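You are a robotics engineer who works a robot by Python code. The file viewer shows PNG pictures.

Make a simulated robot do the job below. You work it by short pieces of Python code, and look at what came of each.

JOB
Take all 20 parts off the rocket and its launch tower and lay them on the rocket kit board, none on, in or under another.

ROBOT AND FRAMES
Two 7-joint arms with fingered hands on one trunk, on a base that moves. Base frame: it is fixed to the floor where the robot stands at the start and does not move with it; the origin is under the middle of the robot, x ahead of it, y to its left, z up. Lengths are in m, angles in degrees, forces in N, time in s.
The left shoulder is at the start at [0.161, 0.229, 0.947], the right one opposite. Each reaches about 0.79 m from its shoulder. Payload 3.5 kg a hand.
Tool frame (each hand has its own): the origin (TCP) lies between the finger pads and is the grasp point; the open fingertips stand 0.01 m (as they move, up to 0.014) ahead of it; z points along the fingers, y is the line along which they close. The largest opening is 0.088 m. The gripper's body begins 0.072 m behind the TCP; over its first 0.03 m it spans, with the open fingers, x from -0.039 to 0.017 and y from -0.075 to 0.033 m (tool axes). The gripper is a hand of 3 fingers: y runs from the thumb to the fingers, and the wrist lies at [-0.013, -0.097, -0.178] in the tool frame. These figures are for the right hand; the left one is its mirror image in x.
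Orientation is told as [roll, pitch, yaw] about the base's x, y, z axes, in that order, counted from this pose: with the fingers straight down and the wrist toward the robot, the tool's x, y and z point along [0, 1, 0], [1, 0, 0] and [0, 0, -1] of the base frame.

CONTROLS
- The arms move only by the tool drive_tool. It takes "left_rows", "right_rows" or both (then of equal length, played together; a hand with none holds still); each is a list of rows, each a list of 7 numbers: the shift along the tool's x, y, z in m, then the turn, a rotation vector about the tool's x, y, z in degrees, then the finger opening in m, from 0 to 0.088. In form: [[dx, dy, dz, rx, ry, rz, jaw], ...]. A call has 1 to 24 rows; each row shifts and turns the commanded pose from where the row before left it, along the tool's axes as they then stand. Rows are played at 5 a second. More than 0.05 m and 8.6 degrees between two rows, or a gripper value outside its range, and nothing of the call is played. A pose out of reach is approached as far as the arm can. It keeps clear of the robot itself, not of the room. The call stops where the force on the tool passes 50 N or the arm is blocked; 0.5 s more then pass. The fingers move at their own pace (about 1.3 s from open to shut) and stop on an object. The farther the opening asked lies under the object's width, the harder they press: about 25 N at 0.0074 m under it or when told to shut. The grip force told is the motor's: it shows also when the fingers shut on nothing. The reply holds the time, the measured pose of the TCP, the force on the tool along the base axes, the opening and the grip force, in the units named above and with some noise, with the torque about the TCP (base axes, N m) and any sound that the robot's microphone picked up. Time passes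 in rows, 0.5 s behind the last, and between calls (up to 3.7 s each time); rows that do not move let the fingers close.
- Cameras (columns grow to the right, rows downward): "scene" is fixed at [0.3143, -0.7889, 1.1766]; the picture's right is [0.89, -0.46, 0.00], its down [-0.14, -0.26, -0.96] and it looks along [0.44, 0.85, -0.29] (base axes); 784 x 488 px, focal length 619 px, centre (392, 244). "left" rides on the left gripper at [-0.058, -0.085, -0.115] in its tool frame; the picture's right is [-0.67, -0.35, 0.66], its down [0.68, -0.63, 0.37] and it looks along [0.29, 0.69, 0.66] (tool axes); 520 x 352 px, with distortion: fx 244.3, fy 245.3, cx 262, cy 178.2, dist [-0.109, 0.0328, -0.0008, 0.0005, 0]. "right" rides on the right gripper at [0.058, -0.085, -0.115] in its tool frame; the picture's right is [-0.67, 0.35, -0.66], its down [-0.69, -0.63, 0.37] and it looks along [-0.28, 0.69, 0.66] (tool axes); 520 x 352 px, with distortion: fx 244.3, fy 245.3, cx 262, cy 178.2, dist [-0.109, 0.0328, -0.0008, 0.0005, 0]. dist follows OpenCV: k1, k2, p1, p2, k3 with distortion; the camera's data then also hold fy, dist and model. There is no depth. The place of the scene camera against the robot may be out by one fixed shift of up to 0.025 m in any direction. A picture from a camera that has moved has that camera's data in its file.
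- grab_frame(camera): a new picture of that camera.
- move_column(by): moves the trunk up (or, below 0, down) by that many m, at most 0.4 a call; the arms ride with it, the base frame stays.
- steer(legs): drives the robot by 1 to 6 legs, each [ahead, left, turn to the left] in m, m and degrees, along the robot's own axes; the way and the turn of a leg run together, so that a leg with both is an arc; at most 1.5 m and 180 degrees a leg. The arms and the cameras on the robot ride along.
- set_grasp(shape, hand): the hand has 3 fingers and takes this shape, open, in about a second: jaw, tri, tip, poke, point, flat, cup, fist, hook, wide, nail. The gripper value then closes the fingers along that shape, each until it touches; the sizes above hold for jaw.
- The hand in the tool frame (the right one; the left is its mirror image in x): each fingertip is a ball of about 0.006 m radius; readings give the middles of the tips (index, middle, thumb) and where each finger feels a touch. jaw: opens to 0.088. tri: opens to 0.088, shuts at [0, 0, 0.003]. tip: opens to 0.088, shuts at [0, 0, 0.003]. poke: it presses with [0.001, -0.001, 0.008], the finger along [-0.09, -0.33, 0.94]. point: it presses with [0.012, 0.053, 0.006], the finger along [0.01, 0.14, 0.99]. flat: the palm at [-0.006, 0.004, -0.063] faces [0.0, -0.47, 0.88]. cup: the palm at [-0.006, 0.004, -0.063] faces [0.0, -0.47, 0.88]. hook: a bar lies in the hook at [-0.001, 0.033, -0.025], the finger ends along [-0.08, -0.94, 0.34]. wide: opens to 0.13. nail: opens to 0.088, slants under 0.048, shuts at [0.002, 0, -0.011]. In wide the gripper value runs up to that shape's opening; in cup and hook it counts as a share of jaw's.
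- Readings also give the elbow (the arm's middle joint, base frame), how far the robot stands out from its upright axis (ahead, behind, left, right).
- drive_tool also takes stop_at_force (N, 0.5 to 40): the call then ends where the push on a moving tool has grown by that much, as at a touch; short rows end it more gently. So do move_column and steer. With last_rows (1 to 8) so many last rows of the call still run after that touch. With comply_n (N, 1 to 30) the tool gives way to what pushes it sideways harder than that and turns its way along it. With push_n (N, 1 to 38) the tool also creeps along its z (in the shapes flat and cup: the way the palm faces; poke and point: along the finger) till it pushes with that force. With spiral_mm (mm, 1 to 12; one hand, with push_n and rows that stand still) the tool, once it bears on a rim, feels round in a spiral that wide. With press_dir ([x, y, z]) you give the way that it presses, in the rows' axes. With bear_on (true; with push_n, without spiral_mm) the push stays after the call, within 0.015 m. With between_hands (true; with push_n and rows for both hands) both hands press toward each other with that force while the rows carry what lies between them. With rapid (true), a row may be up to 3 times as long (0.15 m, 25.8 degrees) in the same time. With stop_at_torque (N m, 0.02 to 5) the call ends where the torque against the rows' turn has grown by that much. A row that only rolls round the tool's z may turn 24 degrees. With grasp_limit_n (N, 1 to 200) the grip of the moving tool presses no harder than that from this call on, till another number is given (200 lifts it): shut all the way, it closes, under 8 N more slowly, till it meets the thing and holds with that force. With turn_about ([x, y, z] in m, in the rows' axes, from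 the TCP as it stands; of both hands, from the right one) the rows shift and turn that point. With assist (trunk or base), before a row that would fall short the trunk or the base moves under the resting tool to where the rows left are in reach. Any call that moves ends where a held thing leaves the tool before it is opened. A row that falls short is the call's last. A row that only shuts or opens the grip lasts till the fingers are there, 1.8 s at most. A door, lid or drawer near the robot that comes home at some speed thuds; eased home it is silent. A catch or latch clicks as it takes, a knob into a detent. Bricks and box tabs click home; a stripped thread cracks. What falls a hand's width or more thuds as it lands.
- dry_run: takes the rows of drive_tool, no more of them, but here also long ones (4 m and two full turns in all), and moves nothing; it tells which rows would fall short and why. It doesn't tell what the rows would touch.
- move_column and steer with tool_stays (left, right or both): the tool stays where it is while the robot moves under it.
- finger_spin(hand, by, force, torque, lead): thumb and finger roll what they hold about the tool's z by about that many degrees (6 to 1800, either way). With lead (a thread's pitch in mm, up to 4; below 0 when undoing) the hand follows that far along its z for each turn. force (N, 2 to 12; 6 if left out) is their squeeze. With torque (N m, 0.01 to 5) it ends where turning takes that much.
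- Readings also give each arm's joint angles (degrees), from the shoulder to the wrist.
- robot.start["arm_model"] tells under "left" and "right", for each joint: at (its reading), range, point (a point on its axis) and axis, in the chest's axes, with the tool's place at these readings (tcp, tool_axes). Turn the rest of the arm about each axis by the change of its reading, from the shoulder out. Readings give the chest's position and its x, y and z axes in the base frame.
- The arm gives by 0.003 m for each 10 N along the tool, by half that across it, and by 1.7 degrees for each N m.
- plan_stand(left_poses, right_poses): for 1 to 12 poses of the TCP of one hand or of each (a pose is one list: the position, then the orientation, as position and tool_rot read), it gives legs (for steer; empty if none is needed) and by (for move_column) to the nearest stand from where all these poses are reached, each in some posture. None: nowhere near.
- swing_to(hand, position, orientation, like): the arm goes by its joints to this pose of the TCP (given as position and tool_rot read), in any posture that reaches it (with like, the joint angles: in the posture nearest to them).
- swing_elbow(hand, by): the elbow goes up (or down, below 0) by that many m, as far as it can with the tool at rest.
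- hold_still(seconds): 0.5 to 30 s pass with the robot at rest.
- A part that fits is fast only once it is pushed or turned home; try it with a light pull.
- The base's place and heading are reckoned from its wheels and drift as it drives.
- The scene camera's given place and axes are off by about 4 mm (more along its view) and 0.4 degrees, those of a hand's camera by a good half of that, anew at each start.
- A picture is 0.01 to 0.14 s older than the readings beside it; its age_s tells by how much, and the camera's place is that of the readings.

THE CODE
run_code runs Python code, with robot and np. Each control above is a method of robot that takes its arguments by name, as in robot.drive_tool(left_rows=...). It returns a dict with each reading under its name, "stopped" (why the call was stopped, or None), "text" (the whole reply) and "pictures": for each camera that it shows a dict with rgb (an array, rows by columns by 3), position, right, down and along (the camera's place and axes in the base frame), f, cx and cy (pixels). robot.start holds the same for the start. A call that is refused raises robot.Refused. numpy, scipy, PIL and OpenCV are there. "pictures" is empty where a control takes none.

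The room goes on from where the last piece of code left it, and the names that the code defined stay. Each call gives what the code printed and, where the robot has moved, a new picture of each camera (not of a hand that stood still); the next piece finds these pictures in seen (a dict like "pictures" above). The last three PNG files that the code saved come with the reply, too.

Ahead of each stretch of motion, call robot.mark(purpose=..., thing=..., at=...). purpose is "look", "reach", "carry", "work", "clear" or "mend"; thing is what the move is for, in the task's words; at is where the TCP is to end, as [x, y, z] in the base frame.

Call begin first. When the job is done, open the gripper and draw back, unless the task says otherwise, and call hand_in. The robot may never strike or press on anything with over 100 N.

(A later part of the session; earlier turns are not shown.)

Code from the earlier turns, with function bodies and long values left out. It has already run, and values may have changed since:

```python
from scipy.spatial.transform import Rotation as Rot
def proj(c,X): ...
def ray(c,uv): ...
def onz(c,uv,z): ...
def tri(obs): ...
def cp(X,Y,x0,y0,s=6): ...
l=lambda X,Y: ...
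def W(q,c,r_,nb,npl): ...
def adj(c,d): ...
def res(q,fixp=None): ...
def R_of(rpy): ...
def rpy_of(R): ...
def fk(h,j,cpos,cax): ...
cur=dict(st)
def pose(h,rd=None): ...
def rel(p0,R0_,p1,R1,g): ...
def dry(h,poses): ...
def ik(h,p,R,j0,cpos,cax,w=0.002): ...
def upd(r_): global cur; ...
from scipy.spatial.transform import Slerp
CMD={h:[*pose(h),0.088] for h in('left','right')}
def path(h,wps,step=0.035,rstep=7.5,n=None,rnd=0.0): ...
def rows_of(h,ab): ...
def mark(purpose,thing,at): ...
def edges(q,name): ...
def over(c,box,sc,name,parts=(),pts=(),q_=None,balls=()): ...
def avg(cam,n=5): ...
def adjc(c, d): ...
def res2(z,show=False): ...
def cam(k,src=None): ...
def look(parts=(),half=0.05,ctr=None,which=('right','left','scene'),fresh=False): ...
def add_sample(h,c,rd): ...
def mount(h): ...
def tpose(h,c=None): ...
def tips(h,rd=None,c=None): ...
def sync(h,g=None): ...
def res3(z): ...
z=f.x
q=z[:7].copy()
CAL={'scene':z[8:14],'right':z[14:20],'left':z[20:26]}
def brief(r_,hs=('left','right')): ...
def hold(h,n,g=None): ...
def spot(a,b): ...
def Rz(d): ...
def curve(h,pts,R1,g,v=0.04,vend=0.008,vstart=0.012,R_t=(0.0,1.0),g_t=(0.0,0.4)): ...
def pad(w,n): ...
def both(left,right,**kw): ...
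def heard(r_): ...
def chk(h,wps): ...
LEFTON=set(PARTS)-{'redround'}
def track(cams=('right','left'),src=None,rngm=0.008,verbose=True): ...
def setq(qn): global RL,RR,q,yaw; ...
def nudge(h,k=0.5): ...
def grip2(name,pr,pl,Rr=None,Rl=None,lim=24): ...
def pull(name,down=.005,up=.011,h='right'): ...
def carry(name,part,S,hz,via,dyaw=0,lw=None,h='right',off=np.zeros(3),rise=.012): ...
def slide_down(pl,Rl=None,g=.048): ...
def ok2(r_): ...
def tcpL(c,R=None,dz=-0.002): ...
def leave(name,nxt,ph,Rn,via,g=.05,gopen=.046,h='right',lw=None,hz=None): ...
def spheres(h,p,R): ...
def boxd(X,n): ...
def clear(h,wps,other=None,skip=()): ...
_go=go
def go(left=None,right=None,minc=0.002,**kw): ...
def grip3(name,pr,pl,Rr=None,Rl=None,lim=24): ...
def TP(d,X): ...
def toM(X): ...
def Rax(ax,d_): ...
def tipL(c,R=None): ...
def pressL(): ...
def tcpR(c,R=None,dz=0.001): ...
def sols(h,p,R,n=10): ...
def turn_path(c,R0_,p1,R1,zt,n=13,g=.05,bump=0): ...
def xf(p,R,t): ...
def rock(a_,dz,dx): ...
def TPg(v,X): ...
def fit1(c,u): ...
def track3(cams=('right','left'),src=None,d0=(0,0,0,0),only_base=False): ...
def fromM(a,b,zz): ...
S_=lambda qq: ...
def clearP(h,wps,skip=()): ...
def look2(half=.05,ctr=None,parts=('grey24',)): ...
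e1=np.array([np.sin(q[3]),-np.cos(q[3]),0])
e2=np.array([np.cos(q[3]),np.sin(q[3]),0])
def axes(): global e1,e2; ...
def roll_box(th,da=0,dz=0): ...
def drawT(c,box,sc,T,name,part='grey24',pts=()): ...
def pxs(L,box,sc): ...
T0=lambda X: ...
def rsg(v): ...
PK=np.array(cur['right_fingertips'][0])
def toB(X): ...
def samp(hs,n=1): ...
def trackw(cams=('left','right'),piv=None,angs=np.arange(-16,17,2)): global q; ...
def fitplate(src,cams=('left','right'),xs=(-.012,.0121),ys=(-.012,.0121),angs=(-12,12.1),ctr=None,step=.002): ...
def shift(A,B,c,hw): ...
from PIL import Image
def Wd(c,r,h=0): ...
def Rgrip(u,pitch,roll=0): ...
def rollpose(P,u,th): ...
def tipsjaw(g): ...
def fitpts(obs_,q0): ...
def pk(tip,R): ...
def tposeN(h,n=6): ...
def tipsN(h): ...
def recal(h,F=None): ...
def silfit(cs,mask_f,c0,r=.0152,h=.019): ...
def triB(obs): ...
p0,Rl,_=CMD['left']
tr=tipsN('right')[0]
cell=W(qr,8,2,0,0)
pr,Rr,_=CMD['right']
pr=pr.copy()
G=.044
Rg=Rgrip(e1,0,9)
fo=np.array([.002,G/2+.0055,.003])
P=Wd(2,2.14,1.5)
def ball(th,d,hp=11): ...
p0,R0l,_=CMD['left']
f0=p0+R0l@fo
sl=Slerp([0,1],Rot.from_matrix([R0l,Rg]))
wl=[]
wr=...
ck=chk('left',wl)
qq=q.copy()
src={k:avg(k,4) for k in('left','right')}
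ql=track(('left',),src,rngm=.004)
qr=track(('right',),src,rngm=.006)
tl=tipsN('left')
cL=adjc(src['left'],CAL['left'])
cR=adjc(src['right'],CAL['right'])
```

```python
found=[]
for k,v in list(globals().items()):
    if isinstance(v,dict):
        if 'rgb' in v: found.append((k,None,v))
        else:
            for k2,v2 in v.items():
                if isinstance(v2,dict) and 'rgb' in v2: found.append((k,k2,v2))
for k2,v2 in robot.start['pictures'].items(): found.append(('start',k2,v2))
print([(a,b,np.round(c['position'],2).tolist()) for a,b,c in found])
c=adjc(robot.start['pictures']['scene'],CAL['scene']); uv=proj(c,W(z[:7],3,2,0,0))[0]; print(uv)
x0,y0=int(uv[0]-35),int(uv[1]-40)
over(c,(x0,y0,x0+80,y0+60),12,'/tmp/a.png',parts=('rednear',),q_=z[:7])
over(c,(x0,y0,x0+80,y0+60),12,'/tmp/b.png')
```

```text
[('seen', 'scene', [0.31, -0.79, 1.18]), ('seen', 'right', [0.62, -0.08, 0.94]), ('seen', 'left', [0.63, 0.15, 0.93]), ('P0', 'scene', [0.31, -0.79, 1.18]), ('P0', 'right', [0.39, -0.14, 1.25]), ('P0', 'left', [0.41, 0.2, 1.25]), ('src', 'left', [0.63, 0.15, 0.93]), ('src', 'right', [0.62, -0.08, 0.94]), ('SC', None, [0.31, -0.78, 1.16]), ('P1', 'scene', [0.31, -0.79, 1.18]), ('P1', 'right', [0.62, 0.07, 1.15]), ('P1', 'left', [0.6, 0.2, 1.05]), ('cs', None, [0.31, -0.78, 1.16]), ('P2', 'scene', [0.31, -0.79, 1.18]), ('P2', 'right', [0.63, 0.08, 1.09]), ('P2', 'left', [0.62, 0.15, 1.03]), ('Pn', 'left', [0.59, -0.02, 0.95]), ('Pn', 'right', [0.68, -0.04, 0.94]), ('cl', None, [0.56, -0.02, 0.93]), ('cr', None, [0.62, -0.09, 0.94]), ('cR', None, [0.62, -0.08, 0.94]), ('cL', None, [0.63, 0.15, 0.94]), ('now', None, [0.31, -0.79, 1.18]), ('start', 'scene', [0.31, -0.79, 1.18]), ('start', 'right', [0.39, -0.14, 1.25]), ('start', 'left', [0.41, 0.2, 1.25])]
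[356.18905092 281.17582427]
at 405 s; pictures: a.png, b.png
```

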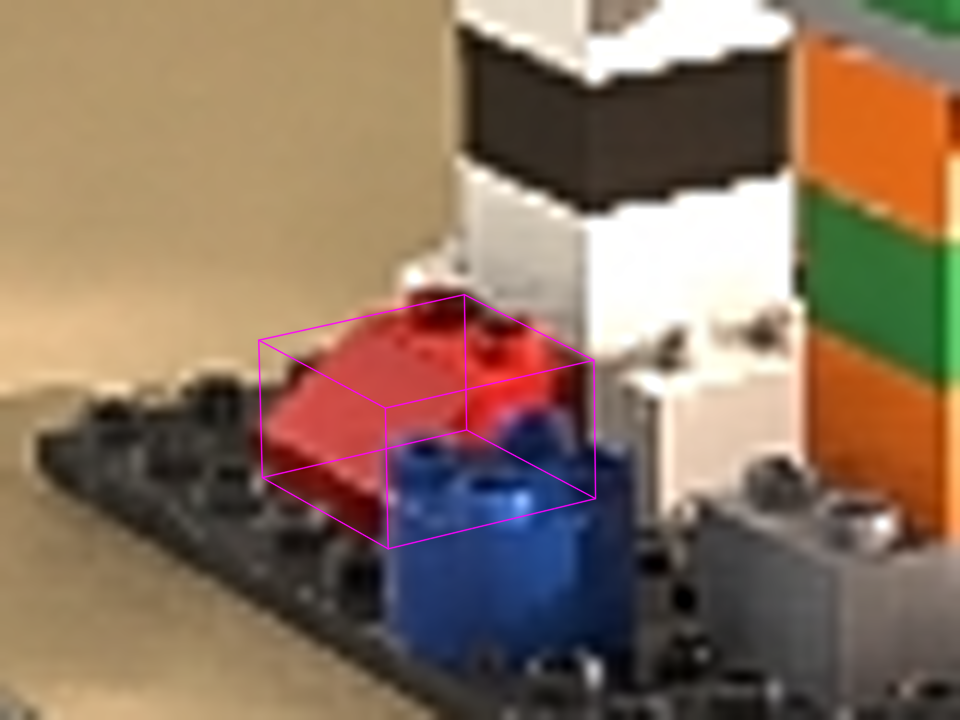

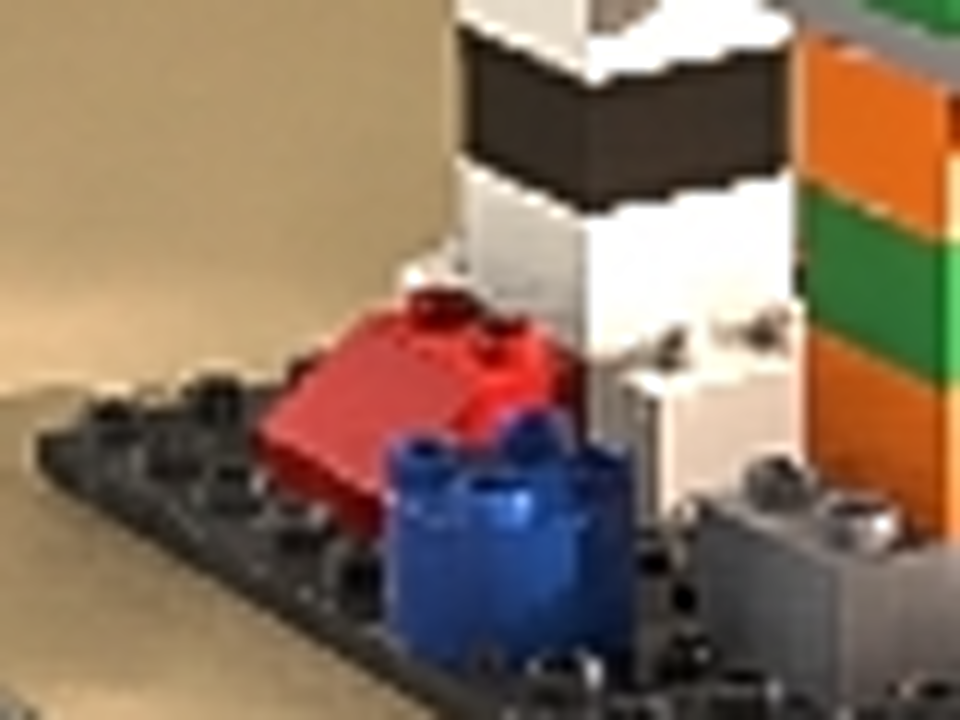

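```python
cpos=np.array(cur['chest position']); cax=cur['chest axes']; print(cur['right_joint angles'])
fd=np.array([-.09,-.33,.94]); pr,Rr,_=CMD['right']; out=[]
for rl in(-10,0,10,20):
  for pt in(-30,-15,0):
    for yw in(0,30,50,70,90):
        R1=Rz(yw)@R_of([rl,pt,0]); d=R1@fd
        if d@e1<-.33: continue
        sl=Slerp([0,1],Rot.from_matrix([Rr,R1])); w=[(pk(W(qr,8,2,0,0)+[0,0,.006],sl(t).as_matrix()),sl(t).as_matrix(),0) for t in(.2,.4,.6,.8,1)]
        print(rl,pt,yw,'dir',np.round([d@e1,d@e2],2),chk('right',w),clear('right',w[-1:])[1][0],clearP('right',w[-1:])[0])
```

```text
[47.0, 46.5, -62.3, 101.3, -140.2, 29.2, -119.1]
-10 -30 0 dir [0.24 0.19] ['!', '!', '!', '!', 1] 0.001 0.03
-10 -30 30 dir [0.11 0.28] [3, '!', '!', '!', '!'] 0.007 0.041
-10 -30 50 dir [0.01 0.3 ] [11, 1, '!', '!', '!'] 0.01 0.043
-10 -30 70 dir [-0.1   0.29] [19, 16, 14, 11, 8] 0.013 0.034
-10 -30 90 dir [-0.19  0.24] [28, 34, 33, 29, 25] 0.016 0.028
-10 -15 0 dir [ 0.26 -0.06] [0, '!', '!', 0, 8] -0.001 0.045
-10 -15 30 dir [0.25 0.08] [8, '!', '!', '!', '!'] -0.003 0.044
-10 -15 50 dir [0.21 0.16] [14, 6, 0, '!', '!'] -0.004 0.042
-10 -15 70 dir [0.15 0.22] [21, 20, 17, 13, 8] -0.004 0.041
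-10 -15 90 dir [0.06 0.26] [30, 36, 36, 33, 27] -0.002 0.04
-10 0 0 dir [ 0.28 -0.31] [6, '!', 1, 11, 21] -0.003 0.053
-10 0 30 dir [ 0.4  -0.13] [13, 6, 2, 2, 4] -0.006 0.047
-10 0 50 dir [0.41 0.02] [18, 15, 12, 9, 6] -0.014 0.043
-10 0 70 dir [0.38 0.16] [25, 26, 26, 25, 22] -0.019 0.038
-10 0 90 dir [0.31 0.28] [32, 41, 29, 21, 15] -0.018 0.034
0 -30 0 dir [0.07 0.19] ['!', '!', '!', '!', '!'] 0.011 0.036
0 -30 30 dir [-0.03  0.2 ] [7, '!', '!', '!', '!'] 0.015 0.047
0 -30 50 dir [-0.1   0.18] [15, 9, 4, 0, 0] 0.016 0.037
0 -30 70 dir [-0.15  0.13] [24, 26, 27, 27, 22] 0.017 0.028
0 -30 90 dir [-0.19  0.07] [34, 43, 39, 33, 29] 0.016 0.026
0 -15 0 dir [ 0.1  -0.07] [2, '!', '!', '!', 0] 0.011 0.049
0 -15 30 dir [ 0.12 -0.01] [11, 1, '!', '!', '!'] 0.007 0.049
0 -15 50 dir [0.11 0.03] [18, 14, 9, 5, 0] 0.004 0.047
0 -15 70 dir [0.1  0.07] [26, 29, 31, 30, 28] 0.001 0.043
0 -15 90 dir [0.07 0.1 ] [36, 42, 30, 23, 19] -0.002 0.042
0 0 0 dir [ 0.12 -0.32] [7, '!', '!', 3, 12] 0.011 0.051
0 0 30 dir [ 0.26 -0.22] [15, 10, 7, 6, 6] 0.005 0.053
0 0 50 dir [ 0.32 -0.11] [22, 22, 22, 21, 21] -0.004 0.048
0 0 70 dir [0.34 0.  ] [29, 37, 38, 25, 17] -0.012 0.044
0 0 90 dir [0.32 0.12] [38, 32, 19, 12, 7] -0.018 0.039
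10 -30 0 dir [-0.09  0.18] [0, '!', '!', '!', '!'] 0.022 0.043
10 -30 30 dir [-0.17  0.11] [11, 2, '!', '!', '!'] 0.024 0.04
10 -30 50 dir [-0.19  0.04] [19, 18, 16, 15, 13] 0.023 0.029
10 -30 70 dir [-0.2  -0.02] [29, 37, 39, 39, 37] 0.021 0.023
10 -30 90 dir [-0.18 -0.09] [41, 40, 31, 28, 25] 0.017 0.023
10 -15 0 dir [-0.07 -0.08] [4, '!', '!', '!', '!'] 0.022 0.047
10 -15 30 dir [-0.02 -0.1 ] [14, 7, 0, '!', '!'] 0.018 0.045
10 -15 50 dir [ 0.02 -0.1 ] [22, 22, 21, 20, 18] 0.013 0.039
10 -15 70 dir [ 0.05 -0.09] [31, 41, 39, 30, 24] 0.007 0.038
10 -15 90 dir [ 0.08 -0.07] [43, 33, 24, 19, 16] 0.001 0.039
10 0 0 dir [-0.04 -0.34] [9, 0, '!', '!', 2] 0.024 0.042
10 0 30 dir [ 0.13 -0.31] [18, 16, 14, 12, 12] 0.016 0.051
10 0 50 dir [ 0.23 -0.25] [26, 30, 34, 38, 35] 0.007 0.05
10 0 70 dir [ 0.3  -0.16] [34, 42, 23, 14, 9] -0.003 0.049
10 0 90 dir [ 0.34 -0.04] [45, 25, 15, 10, 7] -0.013 0.044
20 -30 0 dir [-0.25  0.15] [3, '!', '!', '!', '!'] 0.032 0.04
20 -30 30 dir [-0.29  0.  ] [15, 9, 5, 2, 0] 0.033 0.03
20 -30 50 dir [-0.28 -0.1 ] [24, 27, 30, 32, 30] 0.03 0.019
20 -30 70 dir [-0.23 -0.18] [35, 47, 39, 33, 30] 0.026 0.018
20 -30 90 dir [-0.15 -0.25] [48, 34, 28, 26, 26] 0.019 0.018
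20 -15 0 dir [-0.23 -0.1 ] [6, '!', '!', '!', '!'] 0.033 0.038
20 -15 30 dir [-0.15 -0.2 ] [18, 14, 10, 6, 2] 0.028 0.035
20 -15 50 dir [-0.07 -0.24] [26, 31, 35, 38, 39] 0.022 0.032
20 -15 70 dir [ 0.02 -0.25] [37, 41, 29, 23, 19] 0.014 0.032
20 -15 90 dir [ 0.1  -0.23] [50, 28, 21, 19, 17] 0.005 0.033
20 0 0 dir [-0.21 -0.35] [10, 2, '!', '!', '!'] 0.036 0.033
20 0 30 dir [-0.   -0.41] [21, 21, 21, 22, 22] 0.027 0.042
20 0 50 dir [ 0.14 -0.38] [30, 39, 41, 23, 15] 0.018 0.042
20 0 70 dir [ 0.26 -0.31] [40, 30, 18, 12, 9] 0.007 0.043
20 0 90 dir [ 0.35 -0.21] [46, 22, 15, 11, 9] -0.005 0.047
at 405 s; pictures: none, as the robot has not moved
```

```python
setq(ql); axes(); CMD['left'][0]=tposeN('left')[0]
def Wq(qq,c,r,h=0): return W(qq,c,r,0,0)+np.array([0,0,h*1e-3])
Rh=Rz(52)@R_of([15,-14,0]); pr,Rr,_=CMD['right']; t0=pr+Rr@PK; sl=Slerp([0,1],Rot.from_matrix([Rr,Rh])); print(np.round([(Rh@fd)@e1,(Rh@fd)@e2],2))
tc=Wq(qr,9.03,2,0); wr=[]
for t,s,h in[(0,0,8),(.1,.3,13),(.27,.7,14),(.44,1,14),(.61,1,14),(.78,1,14),(.92,1,12),(1,1,9),(1,1,5),(1,1,2.5),(1,1,2.5),(1,1,2.5)]:
    R1=sl(t).as_matrix(); tp=t0+(tc-t0)*s; tp[2]=tc[2]+h*1e-3; wr.append((pk(tp,R1),R1,0,.0499))
p0,Rl,_=CMD['left']; f0=p0+Rl@fo; f1=Wd(4.6,2.1,17.5)
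wl=[(f0+(f1-f0)*t+[0,0,dz]-Rl@fo,Rl,G,.0499) for t,dz in[(.05,.003),(.3,.003),(.7,.002),(1,0)]]; wl=pad(wl,len(wr))
ck=chk('left',wl[:4]),chk('right',wr); print(ck,clear('right',wr,wl),clearP('right',wr)); assert '!' not in ck[0]+ck[1]
mark('mend','base plate, hold it down',wr[-1][0])
r_=_go(left=wl,right=wr,rstep=8.5)
src={k:avg(k,3) for k in('left','right')}
ql=track(('left',),src,rngm=.006); qr=track(('right',),src,rngm=.006); setq(qr); axes(); print('R tip',toB(tipsN('right'))[0]); setq(ql); axes(); tl=tipsN('left'); print(toB(tl))
cL=adjc(src['left'],CAL['left']); cR=adjc(src['right'],CAL['right'])
over(cL,(190,100,400,330),4,'/tmp/b.png',parts=('rednear','white24','base'),q_=ql,balls=list(tl))
over(cR,(100,70,340,290),4,'/tmp/a.png',parts=('rednear','white24','redfar','base'),q_=qr,balls=[tipsN('right')[0]])
```

```text
[-0.01 -0.18]
([52, 51, 51, 50], [24, 26, 29, 31, 33, 34, 35, 34, 34, 34, 34, 34]) ((np.float64(0.027), 'base', 7, 0), (np.float64(0.042), 'hand', [7, 7], 7)) (np.float64(0.012), 'grey24', 7, 0)
t 408.0 stopped: None ['left_mean force: [0.15, 0.22, -0.03]', 'right_mean force: [1.31, -0.28, 2.9]']
  l [0.6977 0.0753 0.8382] [  8.9  -0.1 -94.8] F [0.0, 0.0, 0.6] M [0.05, -0.02, -0.03] gap 0.0447 grip 0.1 err [ 0.  -0.5  1.6]
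  r [ 0.6931 -0.028   0.8225] [ 14.9 -13.9  52.1] F [1.5, -0.5, 4.2] M [0.08, -0.05, 0.01] gap 0.0001 grip 0.1 err [ 2.1 -1.9  1.4]
track ('left',) [ 2.2 -2.4] 0.63 score 16.1 at0 0.5
track ('right',) [-0.4 -7.2] 0.39 score 14.5 at0 1.7
R tip [8.82 2.12 3.9 ]
[[ 4.52  1.55 18.3 ]
 [ 4.52  2.42 20.  ]
 [ 0.84  1.82 19.4 ]]
at 408 s; pictures: scene, right, left, b.png, a.png
```

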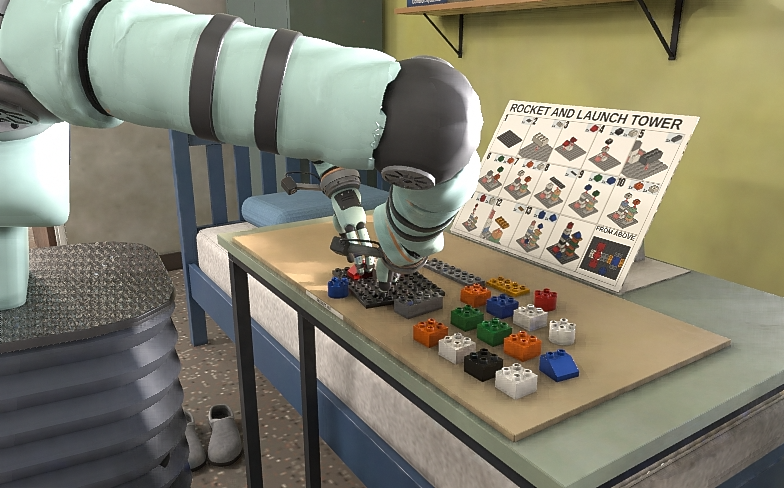

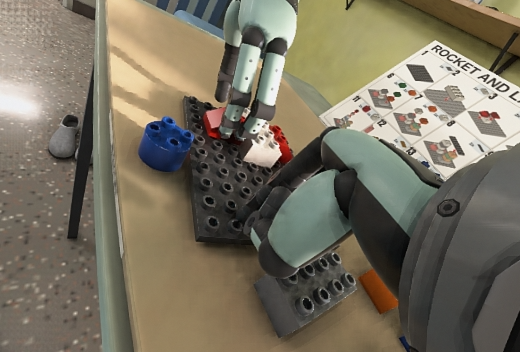

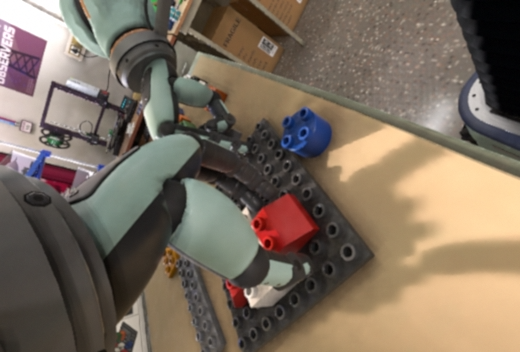

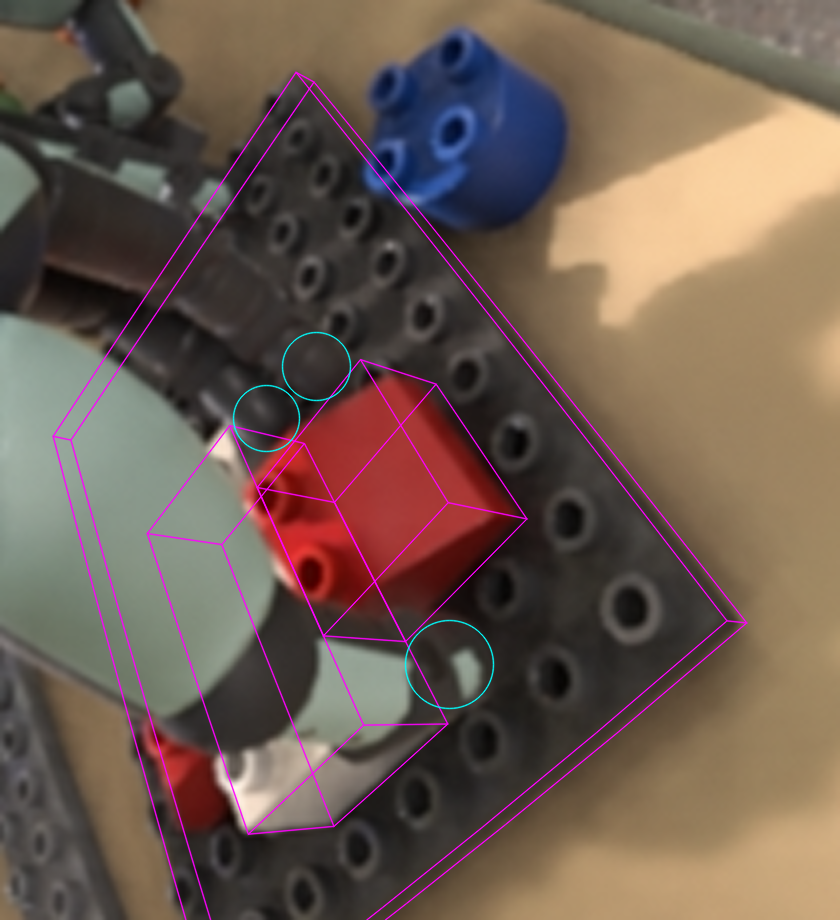

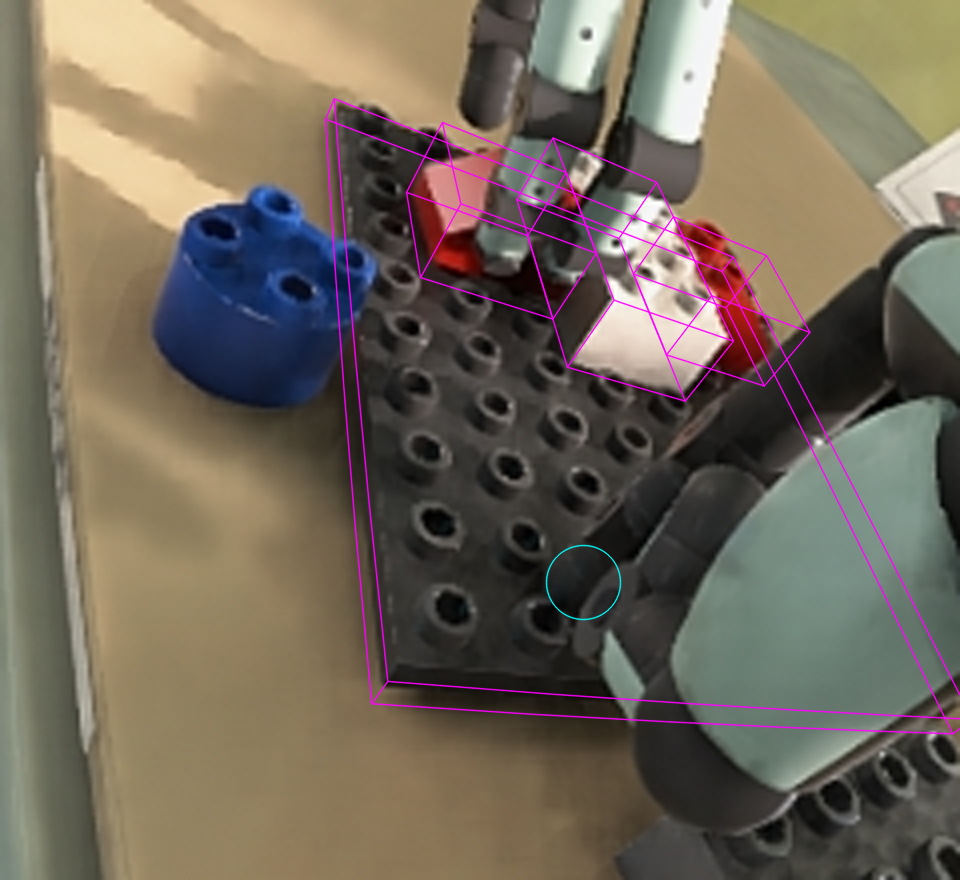

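```python
recal('left',[0,0,0]); pr,Rr,_=CMD['right']; pr=pr.copy()
P=Wd(2,2.14,1.5); Rg=Rgrip(e1,0,9)
wl=[]
for f in[Wd(4.5,2.14,17),ball(8,0),ball(8,0),ball(8,4),ball(9,7),ball(10,7.5),ball(15,7.5),ball(21,7),ball(28,6),ball(35,4.5),ball(42,3),ball(44,2),ball(34,-2),ball(20,-4),ball(10,-6),Wd(4.74,2.14,14)]:
    wl.append((f-Rg@fo,Rg,G,.0499))
wr=[(pr+np.array([0,0,-d])*1e-3+e1*s*1e-3,Rr,0,.0499) for d,s in[(3,0),(6,1),(8,3),(8,5),(8,6.5),(8,7),(8,7),(8,7),(8,7),(8,6.5),(8,6),(7,5),(5,4),(4,3),(3,3),(2,3)]]
ck=chk('left',wl),chk('right',wr[::5]); print(ck,clear('left',wl,wr,skip=('rednear',))); assert '!' not in ck[0]+ck[1]
mark('work','near red slope, lever it off its studs',wl[11][0])
r_=_go(left=wl,right=wr,rstep=8.5)
def both(rng=.007,parts=None,bl=(190,100,400,330),br=(100,70,340,290)):
    global ql,qr,src,cL,cR
    src={k:avg(k,3) for k in('left','right')}; parts=tuple(LEFTON) if parts is None else parts
    setq(qr); qr=track(('right',),src,rngm=rng); setq(qr); axes(); tr=tipsN('right'); print('R tips',toB(tr).tolist())
    setq(ql); ql=track(('left',),src,rngm=rng); setq(ql); axes(); tl=tipsN('left'); print('L tips',toB(tl).tolist(),'drift',((q[:2]-z[:2])*1e3).round(1),np.degrees(q[3]-z[3]).round(1))
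    cL=adjc(src['left'],CAL['left']); cR=adjc(src['right'],CAL['right'])
    over(cL,bl,4,'/tmp/b.png',parts=parts,q_=ql,balls=list(tl)); over(cR,br,4,'/tmp/a.png',parts=parts,q_=qr,balls=[tr[0]])
both()
```

```text
recal left [ 0.  -0.5  1.6] [-0.1  0.1  0. ]
([51, 51, 51, 51, 51, 51, 51, 50, 50, 50, 49, 49, 49, 50, 51, 51], [34, 34, 34, 34]) ((np.float64(0.036), 'white24', 7, 15), (np.float64(0.04), 'hand', [7, 7], 15))
t 411.6 stopped: None []
  l [0.6973 0.073  0.8344] [  9.1  -0.1 -94.4] F [0.6, 0.3, 0.6] M [-0.02, -0.03, 0.0] gap 0.0447 grip 0.1 err [-2.8  2.1  1.3]
  r [ 0.6913 -0.0316  0.8228] [ 14.9 -14.   52.2] F [1.8, -3.9, 8.1] M [0.09, -0.1, -0.02] gap 0.0001 grip 0.0 err [ 0.5 -2.5  3.7]
track ('right',) [0.6 7. ] -1.41 score 16.1 at0 2.1
R tips [[9.56, 2.08, 3.6], [11.01, 2.77, 40.4], [10.46, 2.04, 39.4]]
track ('left',) [-0.1  5.4] -2.16 score 16.7 at0 1.6
L tips [[5.1, 1.59, 14.4], [5.06, 2.45, 16.2], [1.42, 1.7, 15.6]] drift [ 7.7 13.4] -14.0
at 412 s; pictures: scene, right, left, b.png, a.png
```

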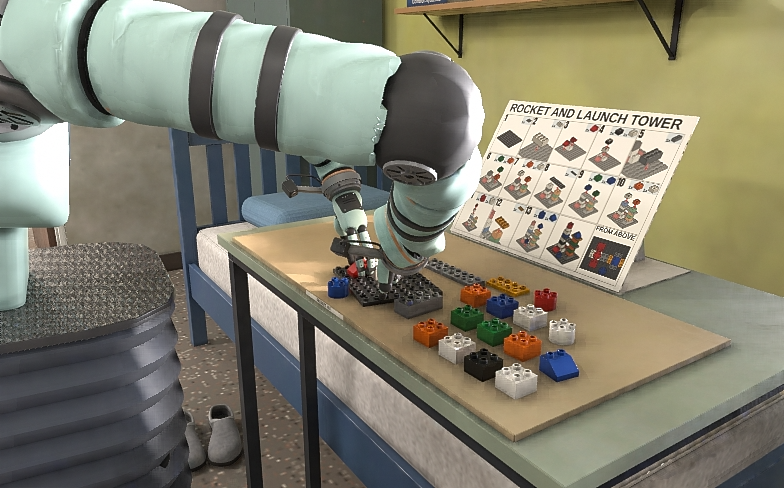

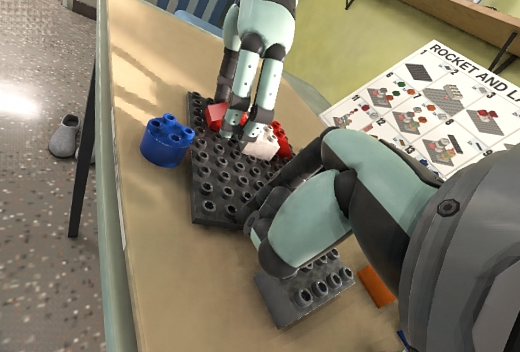

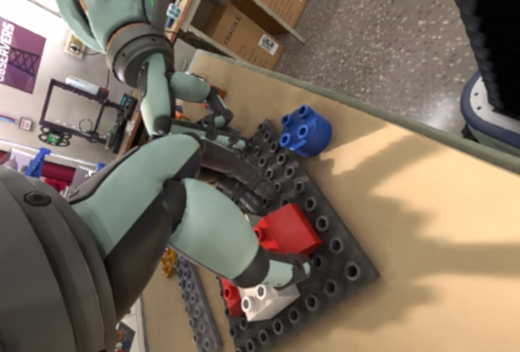

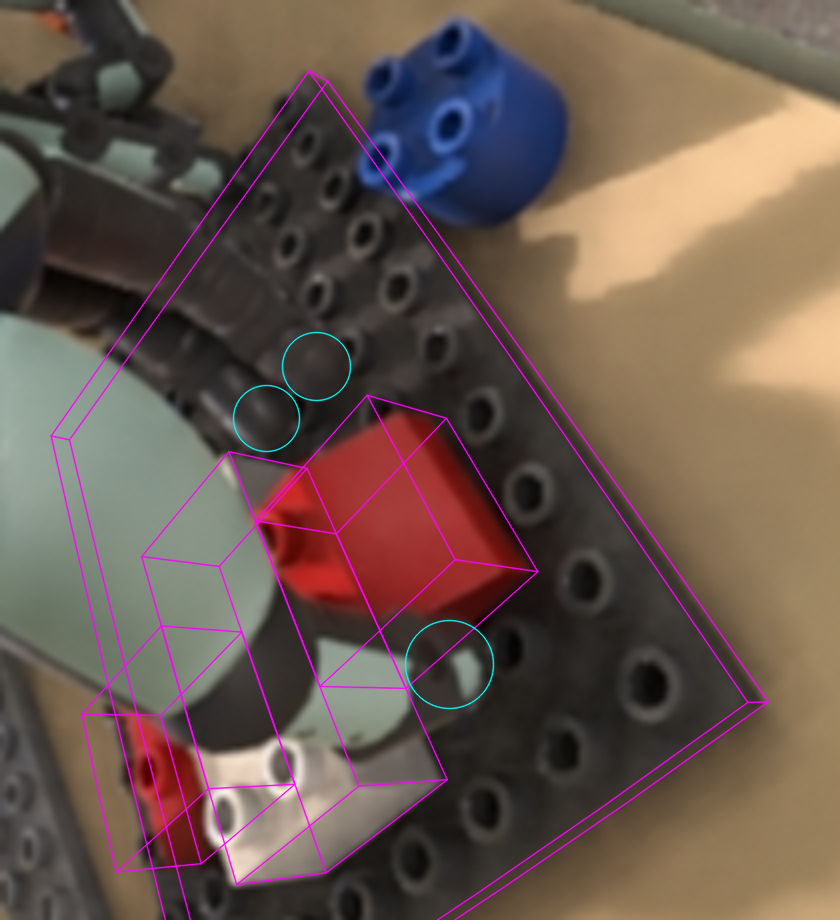

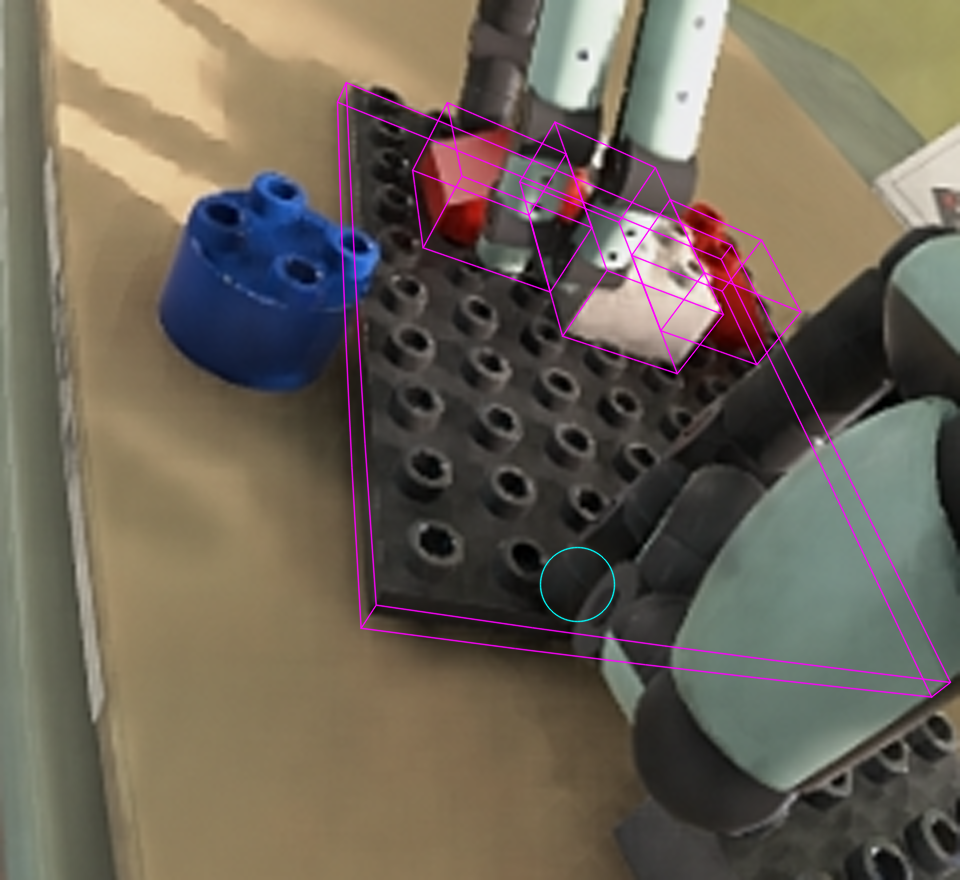

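```python
CMD['left'][0]=tposeN('left')[0]
P=Wd(2,2.14,1.5); Rg=Rgrip(e1,0,9); pr,Rr,_=CMD['right']; pr=pr.copy()
fs=[Wd(4.6,2.14,16),P+e1*.035+[0,0,.015],P+e1*.0315+[0,0,.0165],P+e1*.028+[0,0,.018]]; fs+=fs[-1:]*2
wl=[(f-Rg@fo,Rg,G,.0499) for f in fs]
wr=[(pr+np.array([0,0,-d])*1e-3,Rr,0,.0499) for d in(2,3,3,3,3,3)]
mark('work','near red slope, lever it off its studs',wl[-1][0])
r_=_go(left=wl,right=wr,rstep=8.5)
both(bl=(210,140,390,330),br=(150,70,320,230))
```

```text
t 413.0 stopped: None ['left_mean force: [-0.94, -2.13, 1.81]', 'right_mean force: [0.95, -3.35, 11.64]', 'right_touch: [[-0.0021, 0.0032, 0.0065], -, -]']
  l [0.7038 0.0923 0.8373] [  9.   -0.1 -96.7] F [-0.8, -1.5, 0.9] M [0.09, 0.0, 0.01] gap 0.046 grip 0.0 err [ 0.8 -0.2 -1.3]
  r [ 0.6919 -0.0295  0.8218] [ 14.9 -14.2  52.1] F [0.9, 0.4, 6.2] M [-0.17, 0.08, 0.06] gap 0.0001 grip 0.0 err [ 1.1 -0.4  5.7]
track ('right',) [1. 1.] -1.0 score 16.0 at0 7.8
R tips [[9.52, 2.13, 2.6], [10.96, 2.84, 39.4], [10.43, 2.1, 38.4]]
track ('left',) [0.5 5. ] -0.07 score 16.3 at0 0.3
L tips [[4.21, 1.72, 16.9], [4.24, 2.65, 19.5], [0.48, 2.03, 18.5]] drift [ 8.3 18.4] -14.0
at 413 s; pictures: scene, left, b.png, a.png
```

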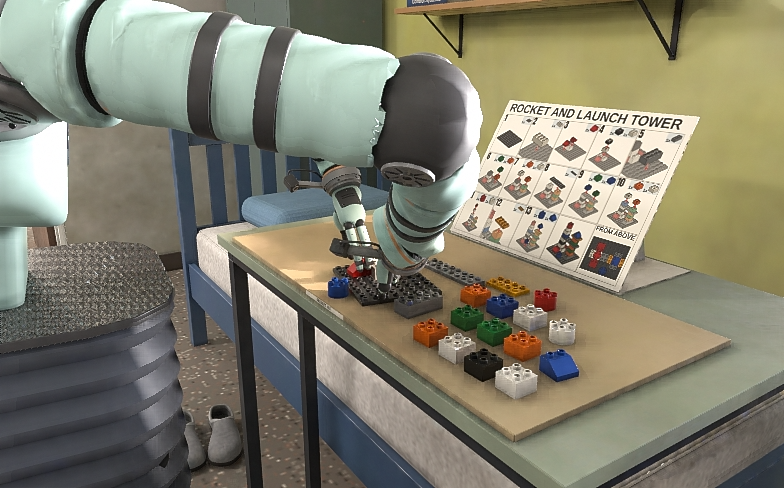

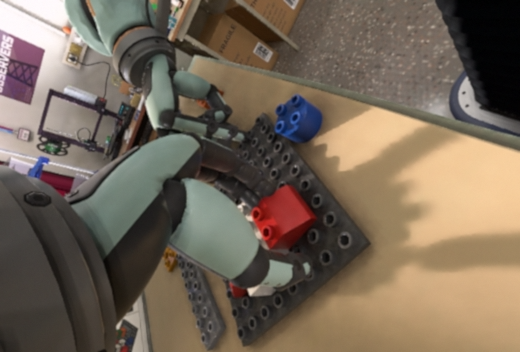

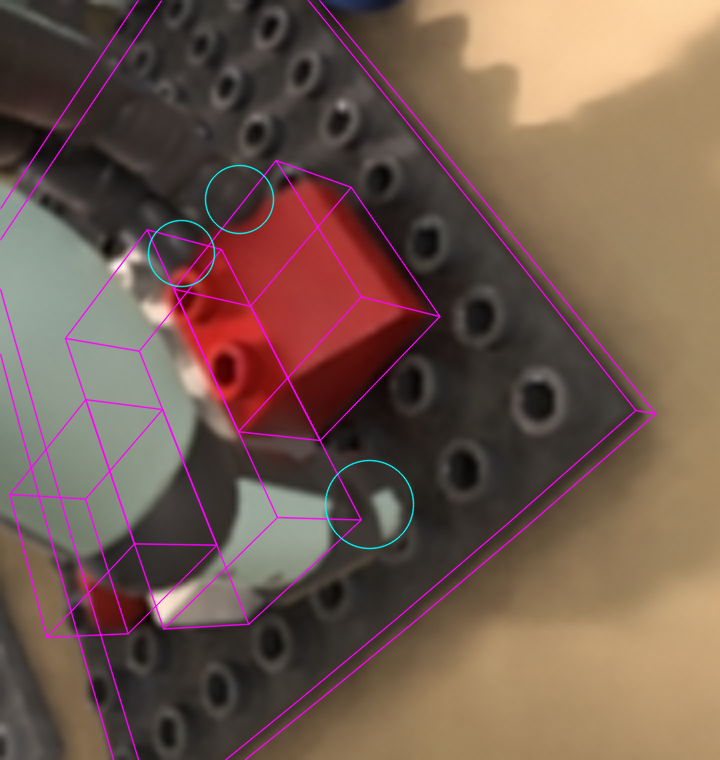

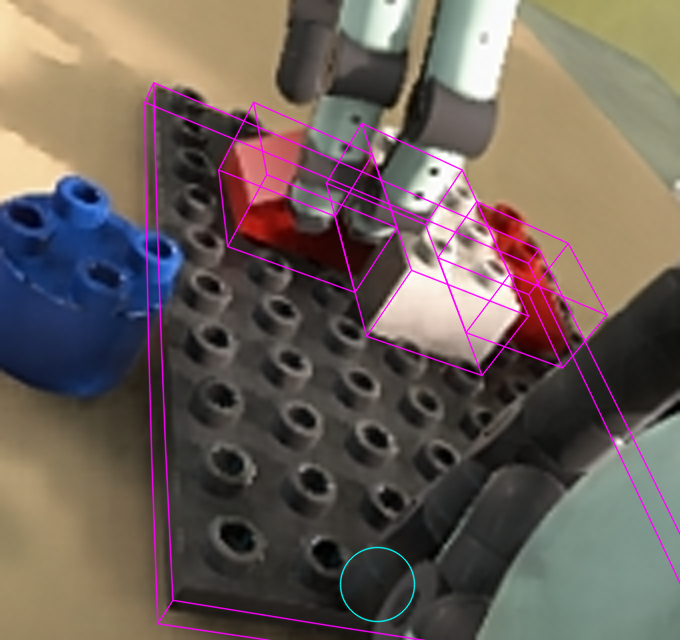

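```python
Rg=Rgrip(e1,0,24); P=Wd(2,2.1,1.5); p0,Rl,_=CMD['left']; sl=Slerp([0,1],Rot.from_matrix([Rl,Rg]))
fs=[(P+e1*.038+[0,0,.0155],.5),(P+e1*.038+[0,0,.0135],1),(P+e1*.034+[0,0,.0135],1),(P+e1*.030+[0,0,.0145],1),(P+e1*.027+[0,0,.016],1)]; fs+=fs[-1:]*2
wl=[(f-sl(t).as_matrix()@fo,sl(t).as_matrix(),G,.0499) for f,t in fs]
for x in wl: print(toB(x[0]+tipsjaw(G)@x[1].T).tolist())
ck=chk('left',wl); print(ck,clear('left',wl,skip=('rednear',)),clearP('left',wl)); assert '!' not in ck
mark('work','near red slope, lever it off its studs',wl[-1][0])
r_=_go(left=wl,rstep=8.5)
both(bl=(210,140,390,330),br=(150,70,320,230))
```

```text
[[4.41, 1.67, 15.0], [4.41, 2.53, 19.0], [0.92, 1.96, 17.4]]
[[4.41, 1.69, 12.2], [4.41, 2.51, 17.8], [0.92, 1.96, 15.1]]
[[4.16, 1.69, 12.2], [4.16, 2.51, 17.8], [0.67, 1.96, 15.1]]
[[3.9, 1.69, 13.2], [3.9, 2.51, 18.8], [0.42, 1.96, 16.1]]
[[3.71, 1.69, 14.7], [3.71, 2.51, 20.3], [0.22, 1.96, 17.6]]
[[3.71, 1.69, 14.7], [3.71, 2.51, 20.3], [0.22, 1.96, 17.6]]
[[3.71, 1.69, 14.7], [3.71, 2.51, 20.3], [0.22, 1.96, 17.6]]
[46, 42, 42, 42, 41, 41, 41] ((np.float64(0.041), 'white24', 7, 0), (np.float64(0.06), 'hand', [7, 7], 0)) (np.float64(0.04), 'blueround', 7, 1)
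t 414.5 stopped: None ['left_mean force: [-1.28, -3.49, 2.33]', 'right_mean force: [1.04, -1.86, 11.38]', 'right_touch: [[-0.0025, 0.0019, 0.0081], -, -]']
  l [0.7017 0.0971 0.8352] [ 23.9  -0.2 -96.8] F [-0.8, -2.7, 2.0] M [0.07, -0.01, 0.08] gap 0.047 grip 0.0 err [-0.7 -1.6 -0.7]
  r [ 0.6916 -0.0295  0.8218] [ 15.  -14.2  52.1] F [1.7, 1.9, 7.0] M [-0.26, 0.09, 0.06] gap 0.0001 grip 0.0 err [ 0.8 -0.4  5.7]
track ('right',) [0.3 2.3] -0.37 score 15.8 at0 6.4
R tips [[9.69, 2.14, 2.7], [11.12, 2.86, 39.4], [10.59, 2.11, 38.4]]
track ('left',) [-1.3  1.8] -0.9 score 11.3 at0 3.1
L tips [[4.19, 1.7, 14.1], [4.1, 2.59, 19.8], [0.33, 1.94, 16.4]] drift [ 7.  20.2] -14.9
at 415 s; pictures: scene, left, b.png, a.png
```

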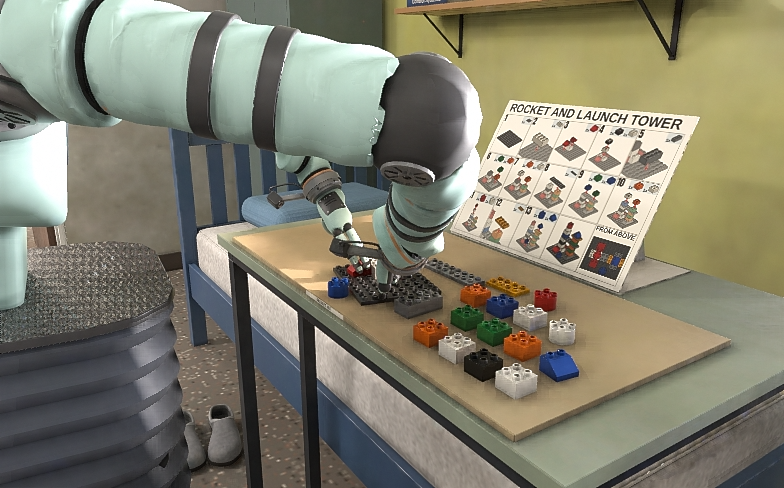

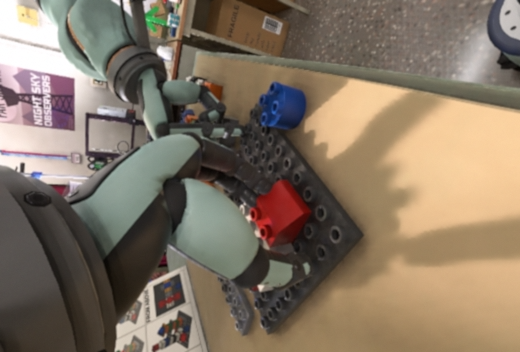

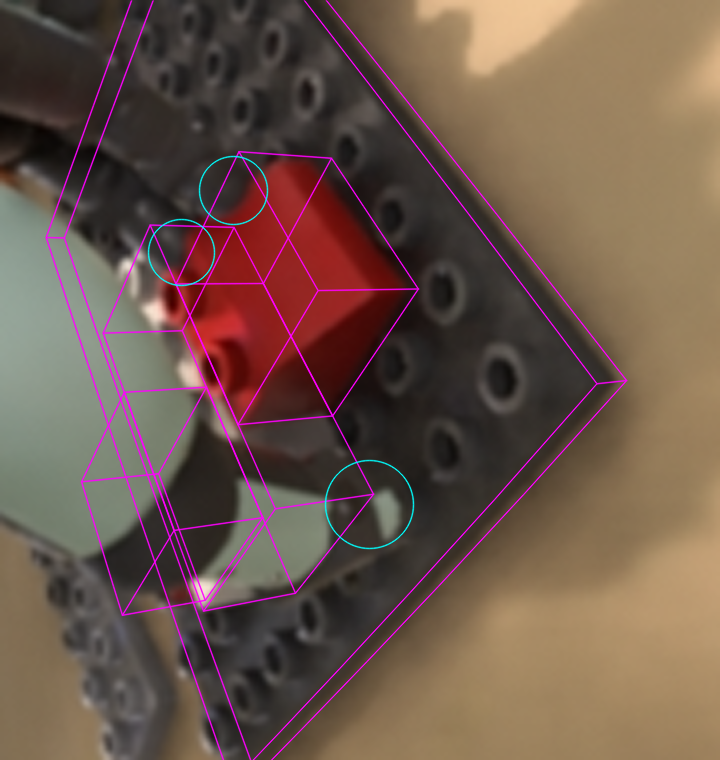

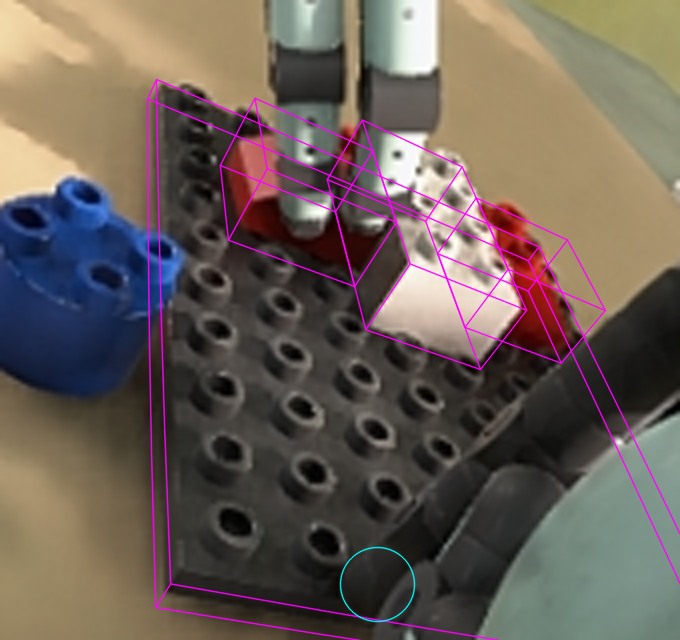

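```python
p0,Rl,_=CMD['left']; p0=p0.copy()
wl=[(p0+np.array([0,0,u_*1e-3])-e1*s*1e-3,Rl,G,.0499) for u_,s in[(3,.5),(7,1.5),(10,3)]]
mark('work','near red slope, lever it off its studs',wl[-1][0])
r_=_go(left=wl,rstep=8.5)
both(bl=(210,140,390,330),br=(150,70,320,230))
```

```text
t 415.6 stopped: None []
  l [0.7041 0.1021 0.8452] [ 24.   -0.  -96.8] F [0.1, -0.5, 0.8] M [0.0, 0.04, -0.04] gap 0.0445 grip 0.0 err [ 1.2  0.4 -0.7]
  r [ 0.6922 -0.0295  0.8212] [ 15.  -14.1  52.1] F [1.9, -6.1, 16.1] M [0.27, -0.14, -0.08] gap 0.0001 grip 0.2 err [ 1.5 -0.4  5.1]
track ('right',) [1.7 2.7] -1.08 score 17.2 at0 4.5
R tips [[9.9, 2.19, 2.1], [11.32, 2.95, 38.9], [10.81, 2.18, 37.8]]
track ('left',) [3.8 0.8] -1.56 score 12.7 at0 1.6
L tips [[3.75, 1.54, 24.2], [3.76, 2.38, 29.6], [0.14, 1.67, 26.5]] drift [10.8 21. ] -16.5
at 416 s; pictures: scene, left, b.png, a.png
```

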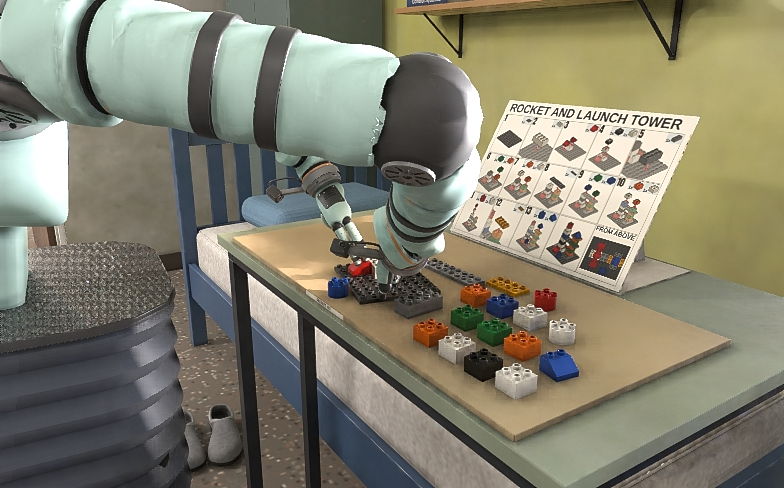

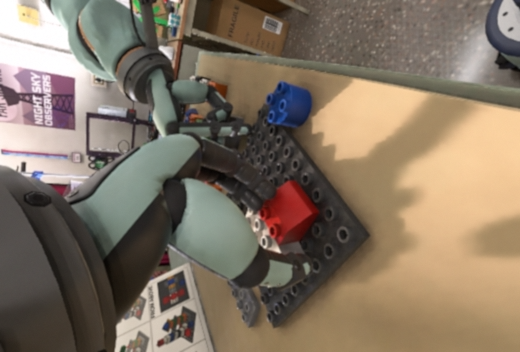

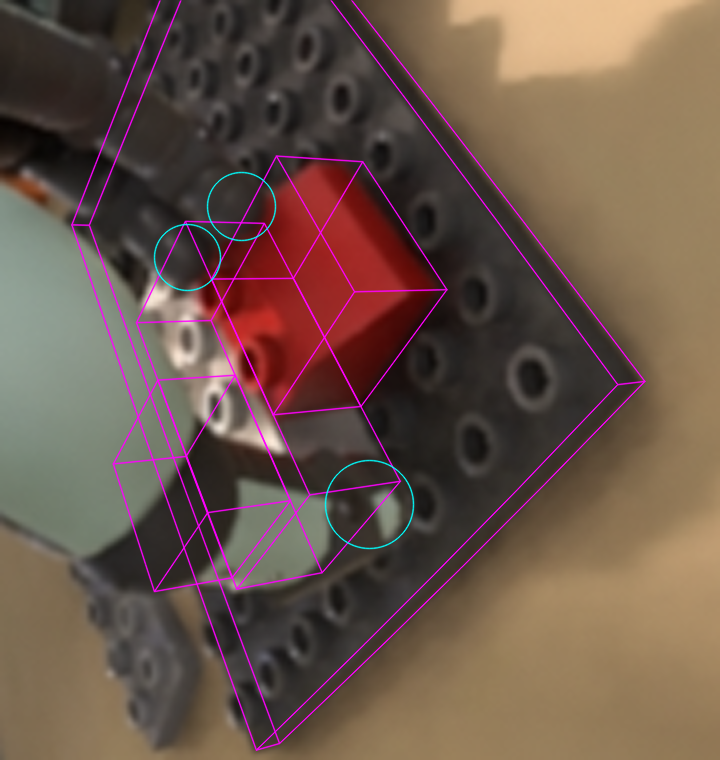

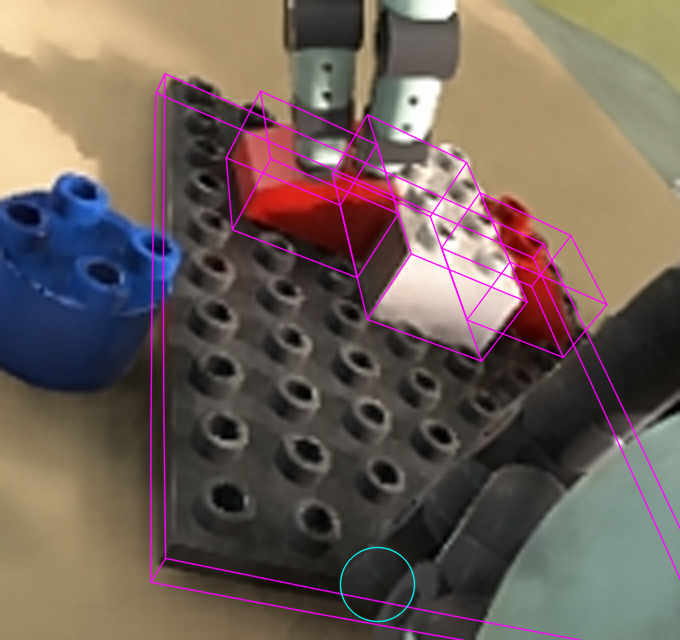

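```python
src={k:avg(k,8) for k in('left','right','scene')}
cL=adjc(src['left'],CAL['left']); cR=adjc(src['right'],CAL['right']); cS=adjc(src['scene'],CAL['scene'])
def enh(im,g=.6): return (255*(im/255.)**g).astype(np.uint8)
Image.fromarray(enh(over(cR,(185,85,305,175),10,None))).save('/tmp/a.png')
Image.fromarray(enh(over(cL,(240,165,340,265),9,None))).save('/tmp/b.png')
Image.fromarray(enh(over(cS,(322,252,402,312),14,None))).save('/tmp/c.png')
```

```text
at 416 s; pictures: a.png, b.png, c.png
```

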